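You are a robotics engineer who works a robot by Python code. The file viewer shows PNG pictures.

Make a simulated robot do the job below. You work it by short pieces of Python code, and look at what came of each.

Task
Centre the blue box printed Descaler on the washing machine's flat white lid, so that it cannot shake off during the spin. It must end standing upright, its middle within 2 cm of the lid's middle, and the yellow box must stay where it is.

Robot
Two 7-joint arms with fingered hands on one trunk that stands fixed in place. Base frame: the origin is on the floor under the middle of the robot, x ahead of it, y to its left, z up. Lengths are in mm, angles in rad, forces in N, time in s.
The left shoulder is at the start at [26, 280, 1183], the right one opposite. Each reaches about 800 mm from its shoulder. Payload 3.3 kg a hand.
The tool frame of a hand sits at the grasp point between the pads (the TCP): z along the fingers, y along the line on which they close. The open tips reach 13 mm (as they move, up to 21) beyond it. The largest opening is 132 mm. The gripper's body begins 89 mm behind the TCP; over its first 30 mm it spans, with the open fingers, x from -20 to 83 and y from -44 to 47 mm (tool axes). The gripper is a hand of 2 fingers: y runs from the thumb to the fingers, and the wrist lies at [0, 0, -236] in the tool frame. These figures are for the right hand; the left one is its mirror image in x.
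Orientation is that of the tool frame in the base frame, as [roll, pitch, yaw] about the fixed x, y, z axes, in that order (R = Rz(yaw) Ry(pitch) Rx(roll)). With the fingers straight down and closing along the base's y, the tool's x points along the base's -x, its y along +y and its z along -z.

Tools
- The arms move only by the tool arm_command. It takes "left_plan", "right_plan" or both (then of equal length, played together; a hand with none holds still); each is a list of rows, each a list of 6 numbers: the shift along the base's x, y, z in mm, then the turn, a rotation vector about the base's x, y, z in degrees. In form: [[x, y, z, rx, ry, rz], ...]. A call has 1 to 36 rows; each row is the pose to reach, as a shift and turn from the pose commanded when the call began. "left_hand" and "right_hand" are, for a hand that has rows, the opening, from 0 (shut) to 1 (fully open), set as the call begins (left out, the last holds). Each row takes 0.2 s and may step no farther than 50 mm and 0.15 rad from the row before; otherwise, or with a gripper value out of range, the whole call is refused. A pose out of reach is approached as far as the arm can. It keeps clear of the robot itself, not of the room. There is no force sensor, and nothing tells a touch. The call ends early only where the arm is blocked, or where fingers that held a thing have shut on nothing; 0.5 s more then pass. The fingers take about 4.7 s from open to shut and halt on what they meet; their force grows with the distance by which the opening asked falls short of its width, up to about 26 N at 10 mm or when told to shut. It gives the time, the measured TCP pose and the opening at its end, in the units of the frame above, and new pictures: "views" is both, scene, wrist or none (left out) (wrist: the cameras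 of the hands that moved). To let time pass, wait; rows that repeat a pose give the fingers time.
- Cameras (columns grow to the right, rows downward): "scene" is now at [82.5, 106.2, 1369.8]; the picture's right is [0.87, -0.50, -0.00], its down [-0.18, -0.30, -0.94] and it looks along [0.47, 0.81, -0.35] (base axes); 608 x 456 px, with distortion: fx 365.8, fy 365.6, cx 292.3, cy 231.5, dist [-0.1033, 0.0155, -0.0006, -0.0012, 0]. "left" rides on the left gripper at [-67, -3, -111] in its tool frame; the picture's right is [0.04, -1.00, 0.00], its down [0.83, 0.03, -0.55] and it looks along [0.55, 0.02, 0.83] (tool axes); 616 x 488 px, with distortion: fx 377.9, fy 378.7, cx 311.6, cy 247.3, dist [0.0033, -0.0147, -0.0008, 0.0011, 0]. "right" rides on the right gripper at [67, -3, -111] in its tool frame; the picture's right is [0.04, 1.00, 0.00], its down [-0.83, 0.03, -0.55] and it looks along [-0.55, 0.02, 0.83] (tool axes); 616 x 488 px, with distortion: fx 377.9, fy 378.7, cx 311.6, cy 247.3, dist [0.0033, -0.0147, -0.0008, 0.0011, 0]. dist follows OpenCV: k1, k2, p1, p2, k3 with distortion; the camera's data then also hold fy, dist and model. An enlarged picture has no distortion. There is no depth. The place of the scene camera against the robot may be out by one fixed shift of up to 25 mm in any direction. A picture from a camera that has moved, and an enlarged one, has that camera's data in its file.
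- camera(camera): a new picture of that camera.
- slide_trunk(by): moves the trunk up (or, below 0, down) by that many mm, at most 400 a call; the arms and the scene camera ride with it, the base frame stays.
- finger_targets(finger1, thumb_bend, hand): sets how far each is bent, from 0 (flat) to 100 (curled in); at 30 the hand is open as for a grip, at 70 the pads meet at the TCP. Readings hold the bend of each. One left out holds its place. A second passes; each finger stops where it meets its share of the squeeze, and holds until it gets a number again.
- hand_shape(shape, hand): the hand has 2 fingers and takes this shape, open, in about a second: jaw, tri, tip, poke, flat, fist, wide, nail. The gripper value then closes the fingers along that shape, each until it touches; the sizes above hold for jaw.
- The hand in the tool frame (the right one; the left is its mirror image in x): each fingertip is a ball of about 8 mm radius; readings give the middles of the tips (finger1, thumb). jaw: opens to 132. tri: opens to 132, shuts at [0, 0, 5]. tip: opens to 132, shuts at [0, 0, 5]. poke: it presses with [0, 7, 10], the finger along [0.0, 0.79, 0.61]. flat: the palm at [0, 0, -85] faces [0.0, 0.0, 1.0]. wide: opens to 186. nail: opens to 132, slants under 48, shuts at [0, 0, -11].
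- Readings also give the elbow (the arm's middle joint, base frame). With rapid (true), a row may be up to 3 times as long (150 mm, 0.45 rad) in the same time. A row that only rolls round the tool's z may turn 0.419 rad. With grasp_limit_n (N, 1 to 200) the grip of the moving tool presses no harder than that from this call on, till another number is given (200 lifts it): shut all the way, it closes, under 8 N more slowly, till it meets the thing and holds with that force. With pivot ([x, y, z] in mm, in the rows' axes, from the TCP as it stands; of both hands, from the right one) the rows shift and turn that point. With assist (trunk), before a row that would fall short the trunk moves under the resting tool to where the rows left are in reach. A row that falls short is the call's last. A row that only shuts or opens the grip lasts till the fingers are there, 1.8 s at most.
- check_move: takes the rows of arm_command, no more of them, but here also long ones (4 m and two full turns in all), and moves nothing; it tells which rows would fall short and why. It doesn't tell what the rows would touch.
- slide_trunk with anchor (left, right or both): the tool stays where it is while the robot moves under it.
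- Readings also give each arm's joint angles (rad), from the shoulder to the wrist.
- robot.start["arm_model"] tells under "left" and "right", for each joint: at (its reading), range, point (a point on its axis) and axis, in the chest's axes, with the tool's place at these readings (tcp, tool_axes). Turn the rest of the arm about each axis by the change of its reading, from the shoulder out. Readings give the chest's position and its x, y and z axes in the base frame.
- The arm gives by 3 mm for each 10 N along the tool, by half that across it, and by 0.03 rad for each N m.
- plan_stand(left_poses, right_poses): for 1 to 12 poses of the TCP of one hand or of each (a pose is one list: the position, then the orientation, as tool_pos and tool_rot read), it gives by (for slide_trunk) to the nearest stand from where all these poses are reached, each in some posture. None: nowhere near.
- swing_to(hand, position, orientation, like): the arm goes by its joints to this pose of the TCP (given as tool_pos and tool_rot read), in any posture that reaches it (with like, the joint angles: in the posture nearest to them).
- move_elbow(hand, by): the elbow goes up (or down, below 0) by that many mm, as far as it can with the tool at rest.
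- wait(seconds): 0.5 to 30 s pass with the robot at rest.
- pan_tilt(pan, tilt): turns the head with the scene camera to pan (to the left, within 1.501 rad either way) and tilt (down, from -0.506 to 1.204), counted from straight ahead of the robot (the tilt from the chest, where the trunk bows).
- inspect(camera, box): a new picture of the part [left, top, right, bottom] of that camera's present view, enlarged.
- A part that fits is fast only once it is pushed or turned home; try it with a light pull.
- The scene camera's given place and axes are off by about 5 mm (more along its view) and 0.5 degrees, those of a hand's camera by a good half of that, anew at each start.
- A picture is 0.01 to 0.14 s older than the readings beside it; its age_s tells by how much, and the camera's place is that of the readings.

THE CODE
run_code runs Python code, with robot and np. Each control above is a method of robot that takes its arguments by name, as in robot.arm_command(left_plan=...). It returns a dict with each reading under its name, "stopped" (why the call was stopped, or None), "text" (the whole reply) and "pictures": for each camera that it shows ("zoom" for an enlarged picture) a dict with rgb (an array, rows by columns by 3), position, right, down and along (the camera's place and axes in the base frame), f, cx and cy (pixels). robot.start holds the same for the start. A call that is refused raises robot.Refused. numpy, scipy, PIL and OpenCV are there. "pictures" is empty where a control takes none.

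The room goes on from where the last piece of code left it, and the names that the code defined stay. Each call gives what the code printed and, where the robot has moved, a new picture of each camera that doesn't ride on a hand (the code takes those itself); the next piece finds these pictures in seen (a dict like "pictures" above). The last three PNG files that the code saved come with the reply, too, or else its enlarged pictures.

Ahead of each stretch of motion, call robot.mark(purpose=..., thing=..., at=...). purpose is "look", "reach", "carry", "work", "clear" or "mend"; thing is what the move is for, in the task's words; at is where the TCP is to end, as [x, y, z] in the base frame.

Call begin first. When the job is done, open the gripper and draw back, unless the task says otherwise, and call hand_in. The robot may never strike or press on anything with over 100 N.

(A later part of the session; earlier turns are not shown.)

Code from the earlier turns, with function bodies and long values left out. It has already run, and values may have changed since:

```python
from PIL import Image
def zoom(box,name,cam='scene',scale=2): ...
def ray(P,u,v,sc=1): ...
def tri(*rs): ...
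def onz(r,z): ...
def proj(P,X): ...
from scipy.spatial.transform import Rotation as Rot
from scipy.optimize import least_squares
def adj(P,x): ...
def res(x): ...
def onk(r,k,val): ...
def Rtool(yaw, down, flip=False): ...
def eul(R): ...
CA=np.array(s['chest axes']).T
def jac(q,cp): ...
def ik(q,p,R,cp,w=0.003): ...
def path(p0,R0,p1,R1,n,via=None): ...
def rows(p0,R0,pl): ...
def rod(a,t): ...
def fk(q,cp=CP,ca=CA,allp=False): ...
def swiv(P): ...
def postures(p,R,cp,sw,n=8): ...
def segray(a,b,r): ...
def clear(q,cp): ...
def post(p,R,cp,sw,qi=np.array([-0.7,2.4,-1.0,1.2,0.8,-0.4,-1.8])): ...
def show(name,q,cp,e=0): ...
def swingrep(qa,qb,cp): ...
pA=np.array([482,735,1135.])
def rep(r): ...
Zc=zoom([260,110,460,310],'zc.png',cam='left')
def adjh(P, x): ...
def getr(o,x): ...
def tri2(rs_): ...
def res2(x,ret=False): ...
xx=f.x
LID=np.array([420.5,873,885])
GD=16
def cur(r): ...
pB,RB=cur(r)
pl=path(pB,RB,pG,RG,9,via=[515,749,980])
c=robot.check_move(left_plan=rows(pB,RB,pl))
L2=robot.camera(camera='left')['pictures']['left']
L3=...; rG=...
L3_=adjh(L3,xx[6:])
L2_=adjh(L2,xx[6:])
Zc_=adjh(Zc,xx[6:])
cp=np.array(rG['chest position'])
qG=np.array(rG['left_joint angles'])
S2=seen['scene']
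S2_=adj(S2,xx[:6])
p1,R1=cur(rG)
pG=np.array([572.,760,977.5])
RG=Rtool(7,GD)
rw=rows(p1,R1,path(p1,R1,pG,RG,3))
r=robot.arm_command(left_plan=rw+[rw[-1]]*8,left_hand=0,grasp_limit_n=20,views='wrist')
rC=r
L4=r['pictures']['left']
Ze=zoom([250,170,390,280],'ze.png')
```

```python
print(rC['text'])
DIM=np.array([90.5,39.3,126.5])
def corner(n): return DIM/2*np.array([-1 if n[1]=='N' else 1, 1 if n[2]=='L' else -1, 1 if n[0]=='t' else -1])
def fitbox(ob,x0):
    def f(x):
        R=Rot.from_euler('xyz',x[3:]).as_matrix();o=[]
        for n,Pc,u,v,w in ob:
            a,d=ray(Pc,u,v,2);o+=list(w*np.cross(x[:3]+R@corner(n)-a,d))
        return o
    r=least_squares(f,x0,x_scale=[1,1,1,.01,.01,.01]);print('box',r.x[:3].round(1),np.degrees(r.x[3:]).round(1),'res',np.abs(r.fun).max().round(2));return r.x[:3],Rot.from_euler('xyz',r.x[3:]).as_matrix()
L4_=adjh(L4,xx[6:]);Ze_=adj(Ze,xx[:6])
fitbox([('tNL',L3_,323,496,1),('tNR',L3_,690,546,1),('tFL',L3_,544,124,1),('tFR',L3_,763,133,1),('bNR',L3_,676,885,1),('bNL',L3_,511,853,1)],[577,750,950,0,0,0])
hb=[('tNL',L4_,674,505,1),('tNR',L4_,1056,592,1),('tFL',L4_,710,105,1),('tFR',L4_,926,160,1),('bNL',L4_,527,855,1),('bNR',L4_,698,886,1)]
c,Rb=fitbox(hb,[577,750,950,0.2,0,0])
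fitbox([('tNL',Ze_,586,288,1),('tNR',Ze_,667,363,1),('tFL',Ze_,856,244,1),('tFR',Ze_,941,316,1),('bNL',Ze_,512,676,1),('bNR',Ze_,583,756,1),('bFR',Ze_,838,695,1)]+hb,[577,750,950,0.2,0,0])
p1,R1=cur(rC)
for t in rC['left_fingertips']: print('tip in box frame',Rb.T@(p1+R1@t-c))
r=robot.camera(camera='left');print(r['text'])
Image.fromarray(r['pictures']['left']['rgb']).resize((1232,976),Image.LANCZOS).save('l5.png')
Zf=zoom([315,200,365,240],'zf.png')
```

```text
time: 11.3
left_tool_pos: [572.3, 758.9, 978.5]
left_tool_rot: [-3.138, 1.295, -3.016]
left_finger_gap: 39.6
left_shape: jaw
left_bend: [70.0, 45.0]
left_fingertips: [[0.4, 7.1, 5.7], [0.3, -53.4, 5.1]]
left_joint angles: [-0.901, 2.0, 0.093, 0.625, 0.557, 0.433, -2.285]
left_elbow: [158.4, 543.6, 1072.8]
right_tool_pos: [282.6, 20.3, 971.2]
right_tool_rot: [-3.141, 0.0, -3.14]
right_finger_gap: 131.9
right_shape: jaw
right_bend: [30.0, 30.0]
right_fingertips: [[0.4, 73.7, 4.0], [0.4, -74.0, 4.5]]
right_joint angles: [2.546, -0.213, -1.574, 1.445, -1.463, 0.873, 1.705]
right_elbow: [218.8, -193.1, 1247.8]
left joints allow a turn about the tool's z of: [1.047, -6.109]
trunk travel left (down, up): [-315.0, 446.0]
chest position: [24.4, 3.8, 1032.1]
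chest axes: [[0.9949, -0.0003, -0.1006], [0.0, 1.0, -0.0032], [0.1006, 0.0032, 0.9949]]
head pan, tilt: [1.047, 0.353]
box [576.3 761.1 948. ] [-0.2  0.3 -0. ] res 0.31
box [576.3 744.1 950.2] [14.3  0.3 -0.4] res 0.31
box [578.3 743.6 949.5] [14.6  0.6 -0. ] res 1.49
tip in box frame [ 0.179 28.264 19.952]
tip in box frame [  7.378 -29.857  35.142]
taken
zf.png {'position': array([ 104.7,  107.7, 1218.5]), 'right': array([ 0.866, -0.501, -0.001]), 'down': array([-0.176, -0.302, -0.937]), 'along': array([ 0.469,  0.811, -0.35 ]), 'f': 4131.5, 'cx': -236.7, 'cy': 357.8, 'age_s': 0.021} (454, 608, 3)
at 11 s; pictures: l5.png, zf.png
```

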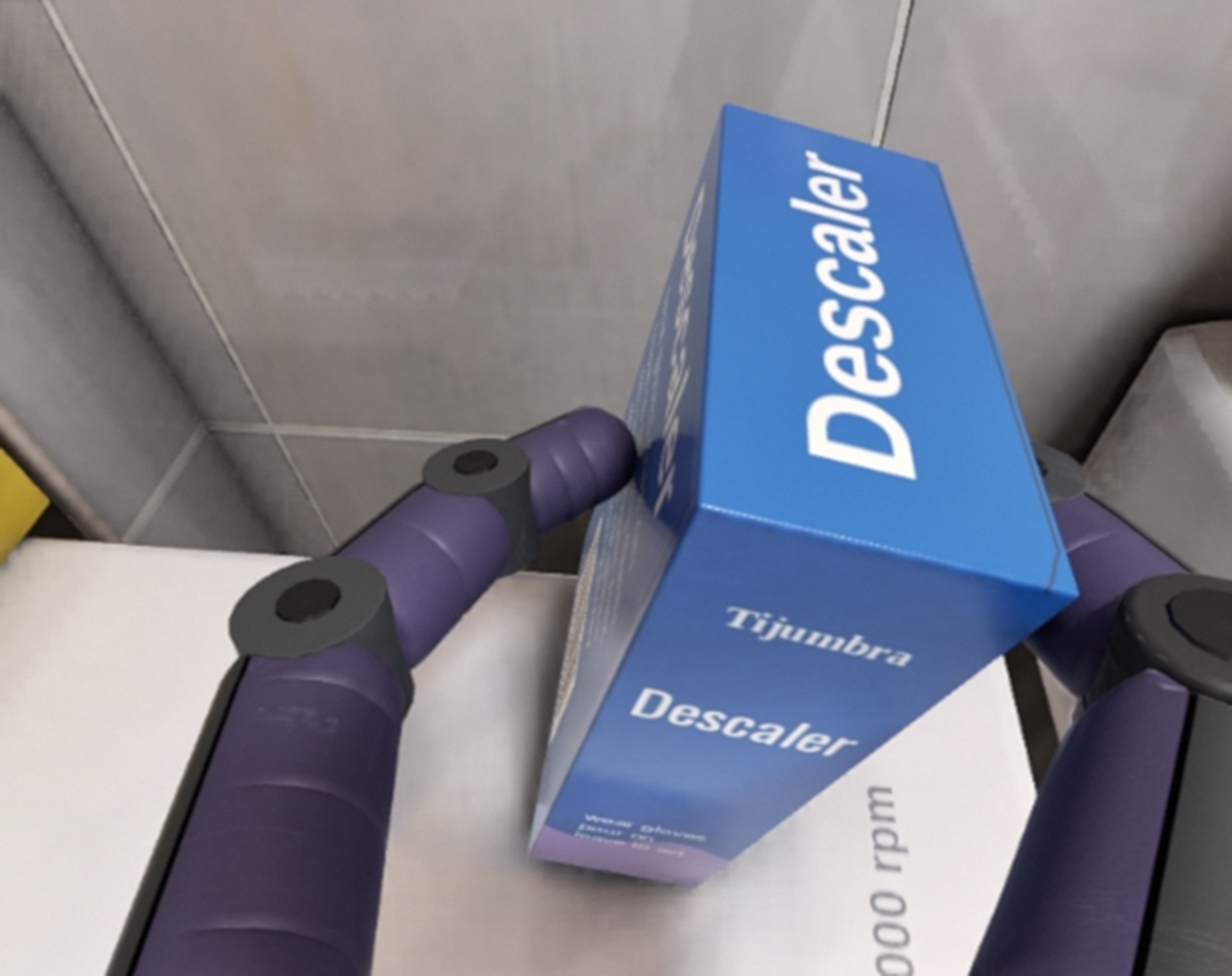

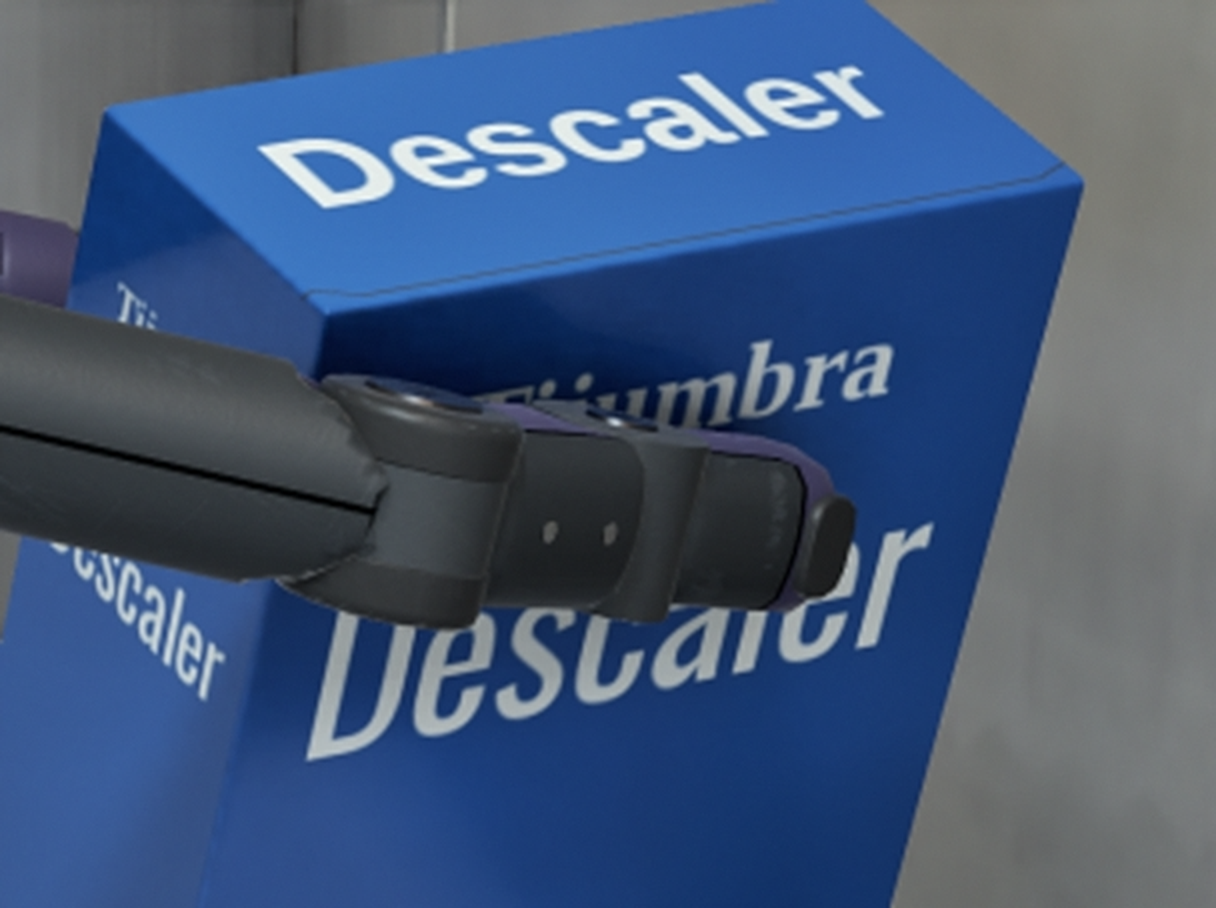

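```python
robot.mark(purpose='mend',thing='blue box printed Descaler',at=pG.tolist())
r=robot.wait(seconds=0.5);rep(r);rC=r;print(r['left_fingertips'],r['left_bend'])
L5=robot.camera(camera='left')['pictures']['left'];L5_=adjh(L5,xx[6:])
Image.fromarray(L5['rgb']).resize((1232,976),Image.LANCZOS).save('l5.png')
hb=[('tNL',L5_,699,505,1),('tNR',L5_,1078,596,1),('tFL',L5_,725,103,1),('tFR',L5_,938,163,1),('bNL',L5_,527,855,1),('bNR',L5_,697,886,1)]
c,Rb=fitbox(hb,[577,750,950,0.2,0,0])
p1,R1=cur(rC)
for t in rC['left_fingertips']: print('tip in box frame',Rb.T@(p1+R1@t-c))
```

```text
stopped None t 11.9 pos [573.0, 759.6, 976.7] rot [-3.14, 1.296, -3.017] gap 35.6 elbow [159.0, 544.4, 1073.6] chest [  24.4    3.9 1032.1] right [282.7, 20.4, 971.1]
now [-0.9   2.    0.09  0.63  0.56  0.43 -2.29] err 0 sw 54 elb [ 160.  546. 1074.] clr (159, 104) mar 0.25
[[-0.4, 5.1, 3.9], [0.5, -46.7, 5.5]] [71.0, 47.0]
box [574.4 744.  949.7] [15.5  0.4 -0.4] res 0.28
tip in box frame [ 1.45  27.429 19.787]
tip in box frame [  9.461 -22.238  32.263]
at 12 s; pictures: scene, l5.png
```

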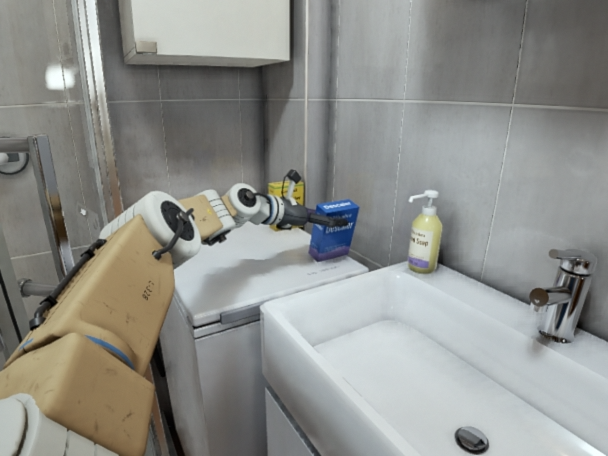

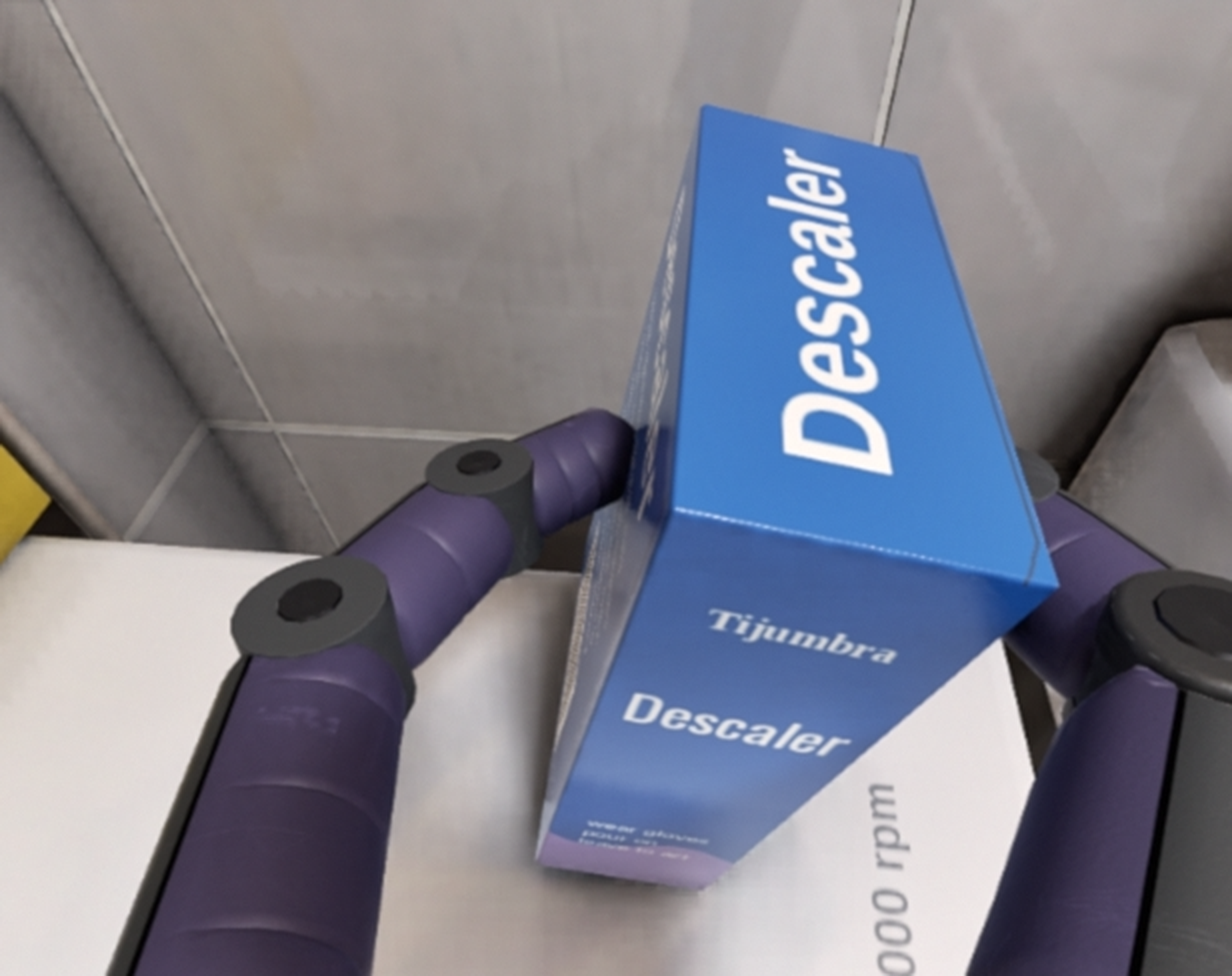

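```python
hb=[('tNL',L5_,673,508,1),('tNR',L5_,1058,588,1),('tFL',L5_,703,104,1),('tFR',L5_,920,155,1),('bNL',L5_,535,863,1),('bNR',L5_,706,890,1)]
c,Rb=fitbox(hb,[577,750,950,0.2,0,0])
cT=R1.T@(c-p1);RT=R1.T@Rb
def tool_for(cb,yaw):
    R=Rot.from_euler('z',yaw,degrees=True).as_matrix()@RT.T;return np.array(cb)-R@cT,R
pL,RL=tool_for([562,765,975],6)
pl=path(p1,R1,pL,RL,5,via=p1+[0,8,24])
q=np.array(rC['left_joint angles'])
for p,R in pl:
    q,e=ik(q,p,R,cp);show(str(p.round())+' low %.1f'%min((p+R@(cT+RT@corner(n)))[2] for n in('bNL','bNR','bFL','bFR')),q,cp,e)
print(robot.check_move(left_plan=rows(p1,R1,pl))['text'])
```

```text
box [573.8 744.8 949.8] [13.5  0.5  0.4] res 0.36
[573. 762. 983.] low 890.9 [-0.96  2.    0.17  0.57  0.53  0.47 -2.26] err 0.1 sw 57 elb [ 165.  544. 1069.] clr (164, 109) mar 0.2
[571. 767. 991.] low 899.9 [-0.95  2.    0.21  0.54  0.49  0.51 -2.22] err 0.0 sw 59 elb [ 166.  544. 1069.] clr (164, 110) mar 0.2
[568. 773. 996.] low 907.0 [-0.97  2.    0.26  0.51  0.46  0.55 -2.18] err 0.0 sw 62 elb [ 166.  544. 1068.] clr (164, 110) mar 0.19
[563. 780. 998.] low 910.6 [-0.99  1.99  0.33  0.47  0.42  0.59 -2.16] err 0.0 sw 66 elb [ 166.  544. 1065.] clr (164, 110) mar 0.16
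[559. 785. 998.] low 911.8 [-1.02  1.98  0.38  0.45  0.4   0.62 -2.16] err 0.0 sw 68 elb [ 166.  545. 1062.] clr (163, 110) mar 0.13
every row is in reach
left fingertips at the last pose, as now bent (base frame): [[562.0, 791.0, 995.0], [574.0, 742.0, 1008.0]]
at 12 s; pictures: scene
```

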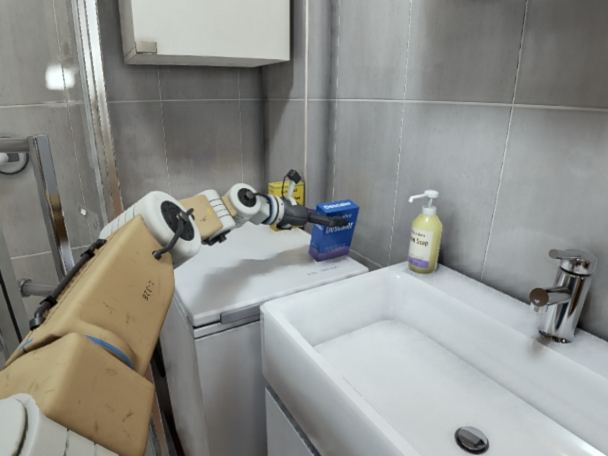

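```python
pL,RL=tool_for([558,768,982],10)
pl=path(p1,R1,pL,RL,6,via=p1+[0,8,28])
robot.mark(purpose='carry',thing='blue box printed Descaler',at=tool_for(LID+[0,0,63],50)[0].round().tolist())
r=robot.arm_command(left_plan=rows(p1,R1,pl),views='wrist');rep(r);rL=r;print(r['left_fingertips'],r['left_bend'])
L6=r['pictures']['left'];Image.fromarray(L6['rgb']).resize((1232,976),Image.LANCZOS).save('l6.png')
Zg=zoom([250,160,390,280],'zg.png')
qL=np.array(r['left_joint angles'])
for yaw,sw in [(45,-5),(45,10),(55,5)]:
    pP,RP=tool_for(LID+[0,0,63+30],yaw);qP,e=post(pP,RP,cp,sw);print(yaw,sw,pP)
    for t in np.linspace(0,1,6):
        q=qL+(qP-qL)*t;p,R=fk(q,cp)
        show(str((p+R@cT).round())+' tilt %.0f low %.0f'%(np.degrees(np.arccos(min(1,(R@RT)[2,2]))),min((p+R@(cT+RT@corner(n)))[2] for n in('bNL','bNR','bFL','bFR'))),q,cp,e)
```

```text
stopped None t 13.8 pos [554.0, 788.7, 1005.6] rot [-2.443, 1.197, -2.187] gap 34.3 elbow [139.9, 545.0, 1099.5] chest [  22.9    2.7 1032.6] right [282.8, 20.5, 971.1]
now [-0.66  2.   -0.03  0.71  0.38  0.42 -2.12] err 0 sw 51 elb [ 142.  546. 1099.] clr (145, 88) mar 0.5
[[-0.4, 5.1, 3.9], [0.2, -45.8, 4.0]] [71.0, 48.0]
zg.png {'position': array([ 104.8,  108. , 1218.4]), 'right': array([ 0.866, -0.501, -0.001]), 'down': array([-0.176, -0.302, -0.937]), 'along': array([ 0.469,  0.811, -0.35 ]), 'f': 1368.6, 'cx': 198.5, 'cy': 270.8, 'age_s': 0.034} (454, 608, 3)
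45 -5 [ 405.274  886.957 1000.699]
[556. 767. 986.] tilt 1 low 923 [-0.66  2.   -0.03  0.71  0.38  0.42 -2.12] err 0.0 sw 51 elb [ 144.  547. 1098.] clr (145, 89) mar 0.5
[555. 770. 961.] tilt 3 low 895 [-0.62  2.07 -0.23  0.81  0.39  0.28 -1.97] err 0.0 sw 39 elb [ 151.  540. 1114.] clr (156, 99) mar 0.49
[540. 785. 944.] tilt 6 low 876 [-0.59  2.15 -0.44  0.92  0.39  0.13 -1.81] err 0.0 sw 27 elb [ 156.  532. 1130.] clr (164, 107) mar 0.41
[512. 809. 939.] tilt 6 low 871 [-0.55  2.23 -0.64  1.02  0.4  -0.01 -1.66] err 0.0 sw 16 elb [ 159.  523. 1148.] clr (168, 115) mar 0.34
[472. 840. 949.] tilt 4 low 883 [-0.52  2.31 -0.85  1.12  0.41 -0.16 -1.51] err 0.0 sw 5 elb [ 161.  512. 1167.] clr (158, 119) mar 0.26
[420. 873. 978.] tilt 1 low 915 [-0.48  2.39 -1.05  1.22  0.42 -0.3  -1.36] err 0.0 sw -5 elb [ 160.  500. 1186.] clr (135, 116) mar 0.18
45 10 [ 405.274  886.957 1000.699]
[556. 767. 986.] tilt 1 low 923 [-0.66  2.   -0.03  0.71  0.38  0.42 -2.12] err 0.0 sw 51 elb [ 144.  547. 1098.] clr (145, 89) mar 0.5
[554. 773. 972.] tilt 2 low 907 [-0.59  2.06 -0.21  0.82  0.36  0.29 -2.01] err 0.0 sw 41 elb [ 146.  542. 1115.] clr (150, 93) mar 0.51
[540. 788. 962.] tilt 4 low 896 [-0.52  2.12 -0.39  0.92  0.34  0.16 -1.91] err 0.0 sw 33 elb [ 145.  536. 1132.] clr (153, 96) mar 0.45
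[513. 811. 959.] tilt 4 low 892 [-0.45  2.18 -0.56  1.03  0.32  0.02 -1.8 ] err 0.0 sw 24 elb [ 142.  530. 1150.] clr (154, 97) mar 0.39
[473. 841. 964.] tilt 3 low 898 [-0.38  2.24 -0.74  1.13  0.3  -0.11 -1.69] err 0.0 sw 17 elb [ 136.  522. 1168.] clr (149, 95) mar 0.33
[420. 873. 978.] tilt 1 low 915 [-0.31  2.3  -0.92  1.24  0.28 -0.24 -1.59] err 0.0 sw 10 elb [ 127.  514. 1187.] clr (130, 89) mar 0.27
55 5 [ 403.081  884.101 1000.699]
[556. 767. 986.] tilt 1 low 923 [-0.66  2.   -0.03  0.71  0.38  0.42 -2.12] err 0.0 sw 51 elb [ 144.  547. 1098.] clr (145, 89) mar 0.5
[559. 771. 966.] tilt 5 low 899 [-0.6   2.08 -0.18  0.83  0.3   0.27 -1.98] err 0.0 sw 40 elb [ 151.  539. 1117.] clr (156, 99) mar 0.49
[547. 786. 951.] tilt 7 low 882 [-0.55  2.16 -0.34  0.96  0.23  0.12 -1.84] err 0.0 sw 30 elb [ 155.  530. 1137.] clr (165, 107) mar 0.41
[519. 811. 946.] tilt 7 low 877 [-0.49  2.24 -0.49  1.08  0.15 -0.03 -1.7 ] err 0.0 sw 21 elb [ 156.  520. 1157.] clr (173, 115) mar 0.33
[476. 841. 955.] tilt 5 low 888 [-0.44  2.31 -0.65  1.2   0.07 -0.18 -1.56] err 0.0 sw 13 elb [ 155.  508. 1178.] clr (179, 121) mar 0.25
[420. 873. 978.] tilt 1 low 915 [-0.38  2.39 -0.8   1.32 -0.   -0.32 -1.42] err 0.0 sw 5 elb [ 152.  495. 1198.] clr (178, 124) mar 0.17
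at 14 s; pictures: scene, l6.png, zg.png
```

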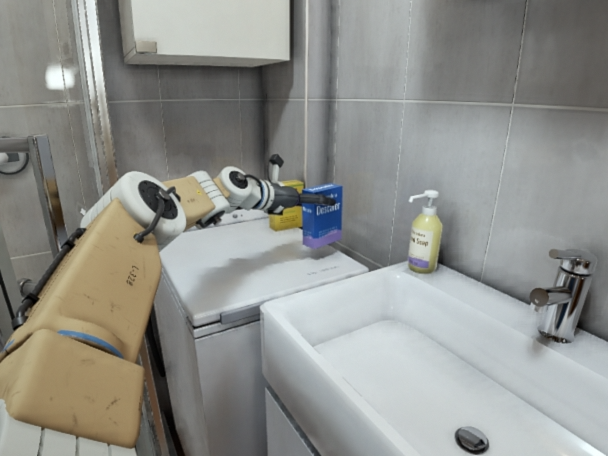

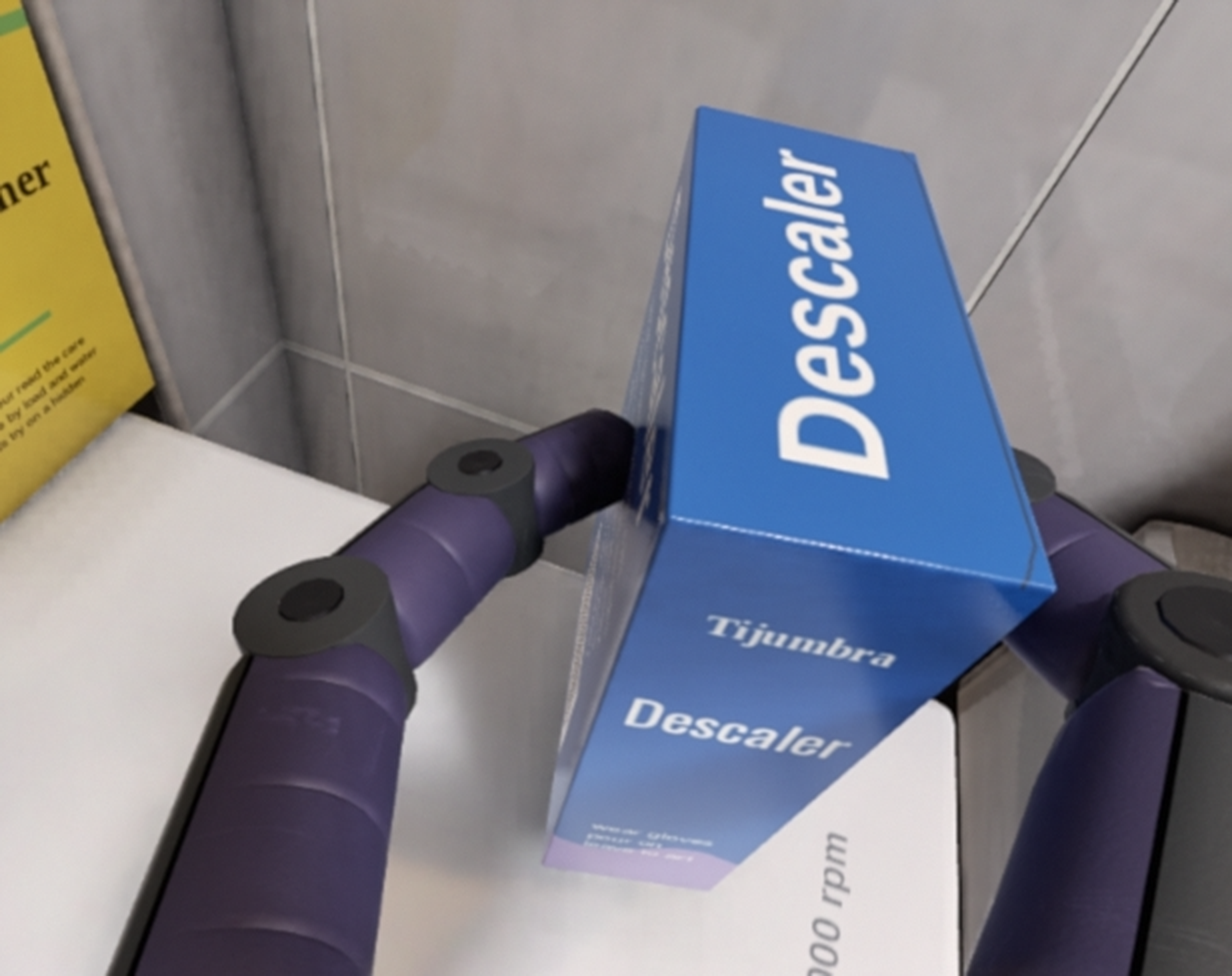

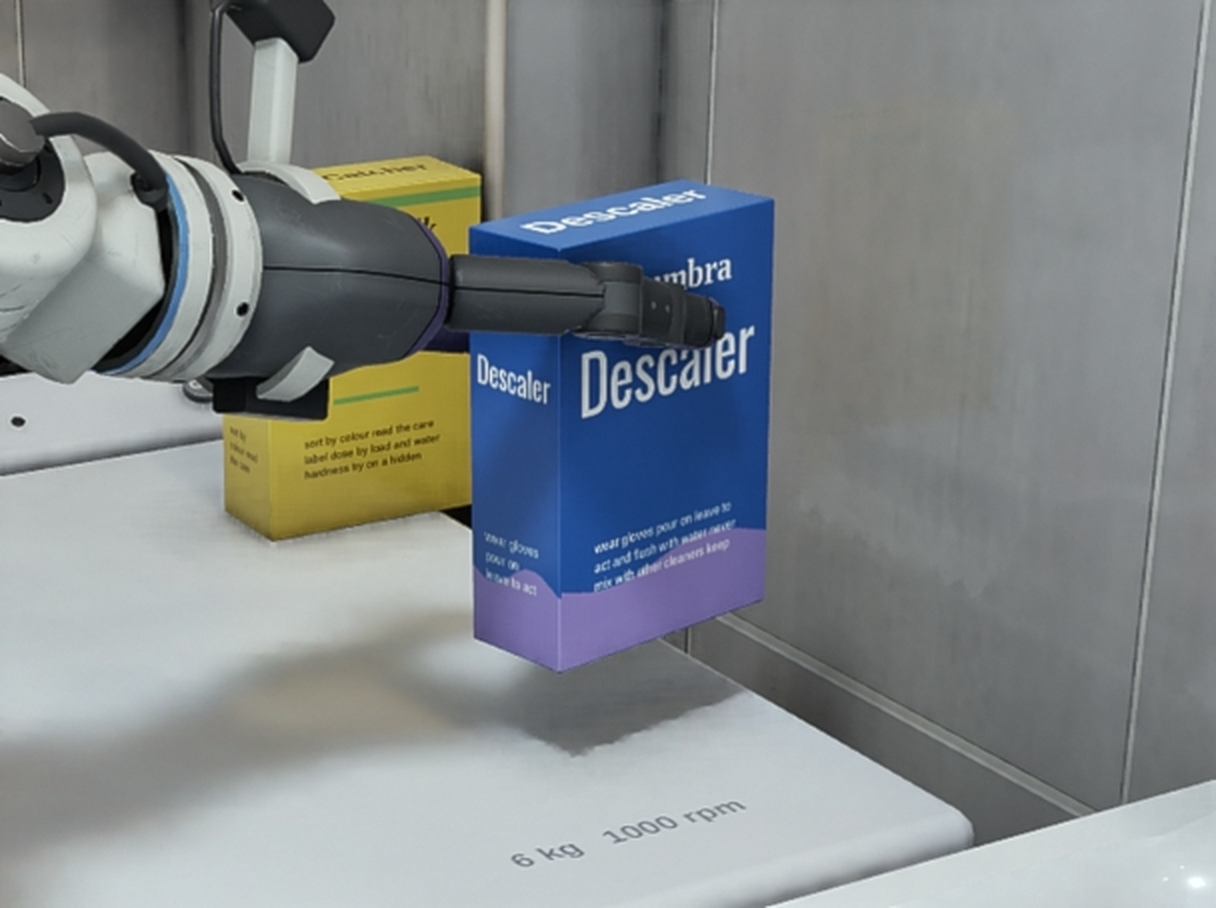

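```python
L6_=adjh(L6,xx[6:]);Zg_=adj(Zg,xx[:6])
hb=[('tNL',L6_,668,516,1),('tNR',L6_,1056,591,1),('tFL',L6_,698,105,1),('tFR',L6_,916,153,1),('bNL',L6_,542,866,1),('bNR',L6_,712,891,1)]
sbx=[('tNL',Zg_,469,228,1),('tNR',Zg_,560,250,1),('tFL',Zg_,683,179,1),('tFR',Zg_,775,199,1),('bNL',Zg_,474,638,1),('bNR',Zg_,560,673,1),('bFR',Zg_,764,600,1)]
fitbox(sbx,[577,750,950,0.2,0,0]);c,Rb=fitbox(hb,[577,750,950,0.2,0,0])
p1,R1=cur(rL);cT=R1.T@(c-p1);RT=R1.T@Rb
for sw in (51,20,0):
    qs,e=post(p1,R1,cp,sw,qL);show('start',qs,cp,e)
    for yaw in (45,55,65):
        pP,RP=tool_for(LID+[0,0,63+14],yaw);q=qs.copy();C=[]
        for p,R in path(p1,R1,pP,RP,10):
            q,e=ik(q,p,R,cp);C.append(clear(q,cp)[1])
        show(f'  {yaw} {C}',q,cp,e)
```

```text
box [557.9 761.  984.7] [-1.3 -0.1 11.7] res 1.12
box [560.  768.8 982.9] [-0.9 -0.4 10.4] res 0.39
start [-0.74  2.01 -0.02  0.65  0.44  0.43 -2.05] err 0.0 sw 51 elb [ 152.  546. 1092.] clr (152, 96) mar 0.41
  45 [87, 76, 66, 59, 53, 49, 47, 45, 44, 43] [-0.03  2.12 -0.75  1.26  0.08 -0.22 -1.97] err 0.0 sw 33 elb [  80.  541. 1161.] clr (101, 43) mar 0.45
  55 [86, 75, 67, 63, 60, 60, 60, 62, 63, 64] [-0.13  2.16 -0.57  1.33 -0.2  -0.39 -1.84] err 0.0 sw 31 elb [  98.  533. 1170.] clr (119, 64) mar 0.41
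  65 [85, 75, 69, 68, 69, 72, 76, 81, 85, 89] [-0.29  2.19 -0.34  1.3  -0.5  -0.48 -1.66] err 0.0 sw 29 elb [ 128.  525. 1169.] clr (147, 89) mar 0.38
start [-0.81  2.04 -0.14  0.56  0.6   0.39 -1.85] err 0.1 sw 49 elb [ 161.  543. 1087.] clr (158, 106) mar 0.34
  45 [98, 90, 84, 78, 74, 71, 69, 68, 67, 66] [-0.19  2.21 -0.83  1.26  0.2  -0.24 -1.78] err 0.0 sw 21 elb [ 105.  529. 1174.] clr (121, 66) mar 0.36
  55 [98, 91, 86, 84, 84, 85, 87, 89, 91, 92] [-0.27  2.27 -0.68  1.33 -0.09 -0.37 -1.64] err 0.0 sw 18 elb [ 124.  517. 1185.] clr (150, 92) mar 0.3
  65 [97, 92, 90, 92, 95, 100, 106, 112, 117, 121] [-0.4   2.31 -0.49  1.31 -0.41 -0.41 -1.45] err 0.0 sw 15 elb [ 152.  505. 1184.] clr (179, 121) mar 0.25
start [-0.81  2.04 -0.15  0.56  0.6   0.38 -1.84] err 0.1 sw 49 elb [ 161.  543. 1088.] clr (158, 106) mar 0.34
  45 [98, 90, 84, 79, 74, 72, 69, 68, 67, 67] [-0.2   2.21 -0.83  1.26  0.2  -0.24 -1.78] err 0.0 sw 21 elb [ 105.  529. 1174.] clr (121, 67) mar 0.36
  55 [98, 91, 87, 85, 84, 85, 87, 89, 91, 93] [-0.27  2.27 -0.68  1.33 -0.09 -0.37 -1.63] err 0.0 sw 18 elb [ 124.  516. 1185.] clr (150, 93) mar 0.3
  65 [97, 92, 90, 92, 96, 101, 107, 112, 117, 121] [-0.4   2.32 -0.49  1.31 -0.41 -0.41 -1.45] err 0.0 sw 15 elb [ 153.  505. 1184.] clr (179, 121) mar 0.25
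at 14 s; pictures: none, as the robot has not moved
```

```python
def selfmotion(q,p,R,sgn,n=14,st=0.15):
    out=[];prev=None
    for i in range(n):
        J=jac(q,cp)[2];nv=np.linalg.svd(J)[2][-1]
        if prev is None: nv*=np.sign(nv[6])*sgn
        elif nv@prev<0: nv=-nv
        prev=nv;q,e=ik(q+st*nv,p,R,cp);out.append(q)
    return out
qs0,e=ik(qL,p1,R1,cp);show('now',qs0,cp)
SM=selfmotion(qs0,p1,R1,1,n=16)
for qs in SM[1::2]:
    show('sm',qs,cp)
    for yaw in (45,55):
        pP,RP=tool_for(LID+[0,0,63+14],yaw);q=qs.copy();C=[]
        for p,R in path(p1,R1,pP,RP,10):
            q,e=ik(q,p,R,cp);C.append(clear(q,cp)[1])
        show(f'     {yaw} min {min(C)}',q,cp,e)
```

```text
now [-0.72  2.    0.03  0.67  0.39  0.44 -2.11] err 0 sw 52 elb [ 149.  547. 1092.] clr (150, 94) mar 0.43
sm [-0.78  2.03 -0.1   0.6   0.54  0.4  -1.92] err 0 sw 49 elb [ 158.  544. 1090.] clr (157, 103) mar 0.37
     45 min 58 [-0.14  2.18 -0.8   1.26  0.16 -0.23 -1.84] err 0.0 sw 25 elb [  96.  533. 1171.] clr (115, 58) mar 0.39
     55 min 76 [-0.22  2.23 -0.64  1.33 -0.13 -0.37 -1.7 ] err 0.0 sw 23 elb [ 115.  522. 1181.] clr (139, 83) mar 0.33
sm [-0.88  2.06 -0.2   0.49  0.68  0.36 -1.72] err 0 sw 50 elb [ 166.  542. 1081.] clr (160, 111) mar 0.27
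     45 min 80 [-0.28  2.25 -0.89  1.25  0.26 -0.26 -1.67] err 0.0 sw 14 elb [ 120.  522. 1179.] clr (127, 80) mar 0.31
     55 min 97 [-0.34  2.33 -0.74  1.33 -0.04 -0.36 -1.53] err 0.0 sw 11 elb [ 140.  507. 1190.] clr (166, 109) mar 0.24
sm [-1.01  2.06 -0.23  0.34  0.78  0.33 -1.55] err 0 sw 67 elb [ 172.  542. 1065.] clr (160, 116) mar 0.14
     45 min 98 [-0.39  2.31 -0.96  1.25  0.35 -0.29 -1.53] err 0.0 sw 5 elb [ 140.  513. 1181.] clr (130, 98) mar 0.25
     55 min 112 [-0.44  2.4  -0.82  1.33  0.04 -0.36 -1.39] err 0.0 sw 2 elb [ 160.  495. 1193.] clr (180, 130) mar 0.17
sm [-1.15  2.05 -0.1   0.19  0.81  0.39 -1.49] err 0 sw 106 elb [ 175.  542. 1045.] clr (161, 119) mar 0.0
     45 min 68 [-1.06  1.98 -1.25  0.03  0.68 -0.02 -0.51] err 58.8 sw 85 elb [ 127.  560. 1059.] clr (109, 68) mar 0.0
     55 min 91 [-1.12  2.13 -1.77  0.03  0.59 -0.02  0.11] err 73.1 sw 54 elb [ 162.  544. 1081.] clr (162, 107) mar 0.0
sm [-1.15  2.05 -0.1   0.19  0.81  0.39 -1.49] err 0 sw 106 elb [ 175.  542. 1045.] clr (161, 120) mar 0.0
     45 min 68 [-1.06  1.98 -1.25  0.03  0.68 -0.02 -0.51] err 58.8 sw 85 elb [ 127.  560. 1059.] clr (109, 68) mar 0.0
     55 min 91 [-1.12  2.13 -1.77  0.03  0.59 -0.02  0.11] err 73.1 sw 54 elb [ 162.  544. 1081.] clr (162, 107) mar 0.0
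sm [-1.15  2.05 -0.1   0.19  0.81  0.39 -1.49] err 0 sw 106 elb [ 175.  542. 1045.] clr (161, 120) mar 0.0
     45 min 68 [-1.06  1.98 -1.25  0.03  0.68 -0.02 -0.51] err 58.8 sw 85 elb [ 127.  560. 1059.] clr (109, 68) mar 0.0
     55 min 91 [-1.12  2.13 -1.77  0.03  0.59 -0.02  0.11] err 73.1 sw 54 elb [ 162.  544. 1081.] clr (162, 107) mar 0.0
sm [-1.15  2.05 -0.1   0.19  0.81  0.39 -1.49] err 0 sw 106 elb [ 175.  542. 1045.] clr (161, 120) mar 0.0
     45 min 68 [-1.06  1.98 -1.25  0.03  0.68 -0.02 -0.51] err 58.8 sw 85 elb [ 127.  560. 1059.] clr (109, 68) mar 0.0
     55 min 91 [-1.12  2.13 -1.77  0.03  0.59 -0.02  0.11] err 73.1 sw 54 elb [ 162.  544. 1081.] clr (162, 107) mar 0.0
sm [-1.15  2.05 -0.1   0.19  0.81  0.39 -1.49] err 0 sw 106 elb [ 175.  542. 1045.] clr (161, 120) mar 0.0
     45 min 68 [-1.06  1.98 -1.25  0.03  0.68 -0.02 -0.51] err 58.8 sw 85 elb [ 127.  560. 1059.] clr (109, 68) mar 0.0
     55 min 91 [-1.12  2.13 -1.77  0.03  0.59 -0.02  0.11] err 73.1 sw 54 elb [ 162.  544. 1081.] clr (162, 107) mar 0.0
at 14 s; pictures: none, as the robot has not moved
```

```python
def carry(yaw,n=14,lead=1.0,h=14):
    o=[];c0=c.copy();c1=LID+[0,0,63+h];y0=np.degrees(np.arctan2(Rb[1,0],Rb[0,0]))
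    for t in np.linspace(0,1,n+1)[1:]:
        u=0.5*t+0.5*(3*t*t-2*t**3);w=1-(1-u)**lead
        o.append(tool_for(c0+(c1-c0)*np.array([u,u,u**3]),y0+(yaw-y0)*w))
    return o
for yaw,lead in [(60,1.5),(70,1),(70,1.3),(80,1),(90,1)]:
    pl=carry(yaw,lead=lead);q=qs0.copy();C=[]
    for p,R in pl:
        q,e=ik(q,p,R,cp);C.append(clear(q,cp)[1])
    show(f'{yaw} {lead} {C}',q,cp,e);print('   wrist',fk(q,cp,allp=True)[2][4:6].round().tolist(),robot.check_move(left_plan=rows(p1,R1,pl))['text'][:60])
    C=[]
    for p_,R_ in path(p,R,p-R[:,2]*85+[0,0,50],R,6):
        q,e=ik(q,p_,R_,cp);C.append(clear(q,cp)[1])
    show(f'   retreat {C}',q,cp,e)
```

```text
60 1.5 [84, 76, 70, 68, 67, 69, 71, 72, 74, 74, 74, 72, 70, 67] [-0.16  2.13 -0.43  1.32 -0.37 -0.46 -1.81] err 0.0 sw 34 elb [ 104.  535. 1164.] clr (123, 67) mar 0.43
   wrist [[260.0, 640.0, 1097.0], [297.0, 680.0, 1052.0]] every row is in reach
left fingertips at the last pose, as n
   retreat [67, 67, 69, 73, 65, 61] [ 0.18  2.38 -0.54  1.72 -0.6  -0.49 -1.66] err 0.0 sw 36 elb [  50.  494. 1232.] clr (113, 61) mar 0.19
70 1 [85, 76, 70, 66, 64, 64, 67, 70, 74, 79, 84, 90, 96, 101] [-0.39  2.18 -0.18  1.24 -0.66 -0.51 -1.61] err 0.0 sw 30 elb [ 142.  524. 1161.] clr (159, 101) mar 0.39
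   wrist [[309.0, 617.0, 1102.0], [333.0, 662.0, 1052.0]] every row is in reach
left fingertips at the last pose, as n
   retreat [98, 95, 94, 96, 98, 101] [-0.06  2.34 -0.21  1.6  -0.99 -0.53 -1.44] err 0.0 sw 35 elb [ 100.  495. 1223.] clr (147, 101) mar 0.22
70 1.3 [84, 76, 71, 69, 70, 73, 78, 83, 89, 94, 98, 101, 102, 101] [-0.39  2.18 -0.18  1.24 -0.66 -0.51 -1.6 ] err 0.0 sw 29 elb [ 142.  524. 1161.] clr (159, 101) mar 0.38
   wrist [[309.0, 617.0, 1102.0], [333.0, 662.0, 1052.0]] every row is in reach
left fingertips at the last pose, as n
   retreat [98, 96, 95, 96, 99, 102] [-0.06  2.34 -0.21  1.6  -0.99 -0.53 -1.44] err 0.0 sw 34 elb [ 100.  495. 1223.] clr (148, 102) mar 0.22
80 1 [84, 76, 70, 68, 68, 72, 77, 84, 93, 104, 117, 130, 142, 152] [-0.66  2.27  0.01  1.05 -0.9  -0.43 -1.42] err 0.0 sw 19 elb [ 192.  504. 1148.] clr (210, 152) mar 0.29
   wrist [[361.0, 597.0, 1099.0], [371.0, 650.0, 1052.0]] every row is in reach
left fingertips at the last pose, as n
   retreat [150, 147, 146, 146, 147, 148] [-0.36  2.4   0.03  1.38 -1.23 -0.46 -1.27] err 0.0 sw 27 elb [ 163.  478. 1211.] clr (205, 148) mar 0.16
90 1 [84, 76, 71, 71, 74, 80, 90, 103, 120, 139, 159, 178, 194, 201] [-0.97  2.4   0.12  0.68 -1.05 -0.23 -1.34] err 0.0 sw -4 elb [ 245.  476. 1111.] clr (256, 201) mar 0.16
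   wrist [[413.0, 583.0, 1087.0], [410.0, 644.0, 1052.0]] every row is in reach
left fingertips at the last pose, as n
   retreat [201, 201, 201, 202, 204, 205] [-0.66  2.52  0.15  1.01 -1.34 -0.3  -1.25] err 0.0 sw 11 elb [ 227.  448. 1184.] clr (265, 205) mar 0.04
at 14 s; pictures: scene
```

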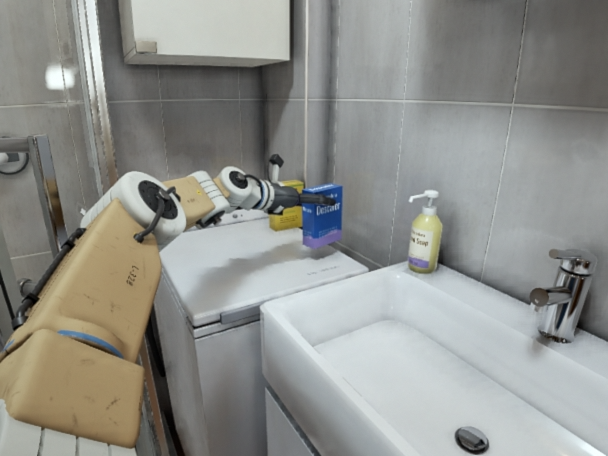

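```python
def carry(yaw,via,n=16,h=12):
    o=[];c0=c.copy();c1=LID+[0,0,63+h];y0=np.degrees(np.arctan2(Rb[1,0],Rb[0,0]));via=np.array(via,float)
    for t in np.linspace(0,1,n+1)[1:]:
        u=0.5*t+0.5*(3*t*t-2*t**3)
        o.append(tool_for((1-u)**2*c0+2*u*(1-u)*via+u*u*c1,y0+(yaw-y0)*u))
    return o
def ydist(X_): return np.linalg.norm(np.maximum(0,np.abs(X_[:2]-[587,985])-[46,21]))
for yaw,via in [(75,[520,900,990]),(80,[525,900,990]),(80,[535,910,990]),(90,[535,900,990]),(90,[540,905,990])]:
    pl=carry(yaw,via);q=qs0.copy();C=[];E=[];Y=[]
    for p,R in pl:
        q,e=ik(q,p,R,cp);C.append(clear(q,cp)[1]);E.append(q[3])
        Y+=[ydist(p+R@(cT+RT@corner(n))) for n in('tFL','tFR')]+[ydist(p+R@[0,-75,-30]),ydist(p+R@[0,-55,5])]
    show(f'{yaw} {via} {C} minq4 {min(E):.2f} yellow {min(Y):.0f}\n   ',q,cp,e);print('   ',robot.check_move(left_plan=rows(p1,R1,pl))['text'][:21])
```

```text
75 [520, 900, 990] [92, 91, 89, 87, 86, 86, 86, 88, 90, 94, 98, 103, 108, 113, 117, 121] minq4 0.70 yellow 59
    [-0.52  2.2  -0.05  1.16 -0.8  -0.51 -1.53] err 0.0 sw 27 elb [ 164.  518. 1153.] clr (179, 121) mar 0.36
    every row is in reach
80 [525, 900, 990] [92, 91, 89, 89, 89, 90, 92, 96, 101, 107, 114, 122, 129, 137, 143, 149] minq4 0.70 yellow 58
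    [-0.66  2.26  0.04  1.04 -0.91 -0.46 -1.44] err 0.0 sw 21 elb [ 189.  507. 1145.] clr (206, 149) mar 0.31
    every row is in reach
80 [535, 910, 990] [94, 94, 94, 94, 95, 97, 99, 103, 107, 113, 119, 125, 132, 138, 144, 148] minq4 0.69 yellow 51
    [-0.66  2.25  0.05  1.04 -0.91 -0.46 -1.45] err 0.0 sw 21 elb [ 189.  507. 1145.] clr (206, 148) mar 0.31
    every row is in reach
90 [535, 900, 990] [92, 91, 91, 92, 95, 99, 106, 115, 126, 138, 152, 166, 178, 189, 197, 200] minq4 0.67 yellow 57
    [-0.98  2.39  0.16  0.67 -1.06 -0.26 -1.37] err 0.0 sw -2 elb [ 244.  478. 1109.] clr (256, 200) mar 0.18
    every row is in reach
90 [540, 905, 990] [93, 93, 93, 95, 98, 103, 110, 118, 129, 142, 155, 168, 180, 190, 197, 200] minq4 0.67 yellow 54
    [-0.98  2.39  0.16  0.67 -1.06 -0.26 -1.37] err 0.0 sw -2 elb [ 244.  478. 1109.] clr (256, 200) mar 0.18
    every row is in reach
at 14 s; pictures: scene
```

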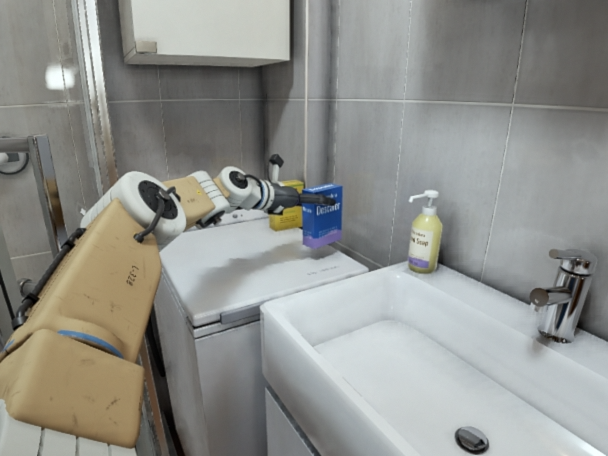

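```python
pl=carry(90,[538,903,990],n=17,h=12)
robot.mark(purpose='carry',thing='blue box printed Descaler',at=tool_for(LID+[0,0,63],90)[0].round().tolist())
r=robot.arm_command(left_plan=rows(p1,R1,pl),views='wrist');rep(r);rH=r;print(r['left_fingertips'],r['left_bend'],pl[-1][0])
L7=robot.camera(camera='left')['pictures']['left'];Image.fromarray(L7['rgb']).resize((1232,976),Image.LANCZOS).save('l7.png')
Zh=zoom([170,150,380,310],'zh.png')
```

```text
stopped None t 17.7 pos [399.6, 870.4, 984.3] rot [-2.503, 1.198, -0.858] gap 34.4 elbow [238.1, 475.8, 1119.1] chest [  23.3    2.2 1032.6] right [282.7, 20.4, 971.2]
now [-0.93  2.4   0.11  0.72 -1.06 -0.24 -1.33] err 0 sw -1 elb [ 240.  476. 1118.] clr (252, 199) mar 0.17
[[-0.4, 5.1, 3.9], [0.2, -45.8, 4.0]] [71.0, 48.0] [400.195 870.82  983.051]
zh.png {'position': array([ 105.3,  107.4, 1218.4]), 'right': array([ 0.866, -0.501, -0.002]), 'down': array([-0.177, -0.302, -0.937]), 'along': array([ 0.469,  0.811, -0.35 ]), 'f': 1022.0, 'cx': 353.3, 'cy': 231.3, 'age_s': 0.045} (454, 608, 3)
at 18 s; pictures: scene, l7.png, zh.png
```

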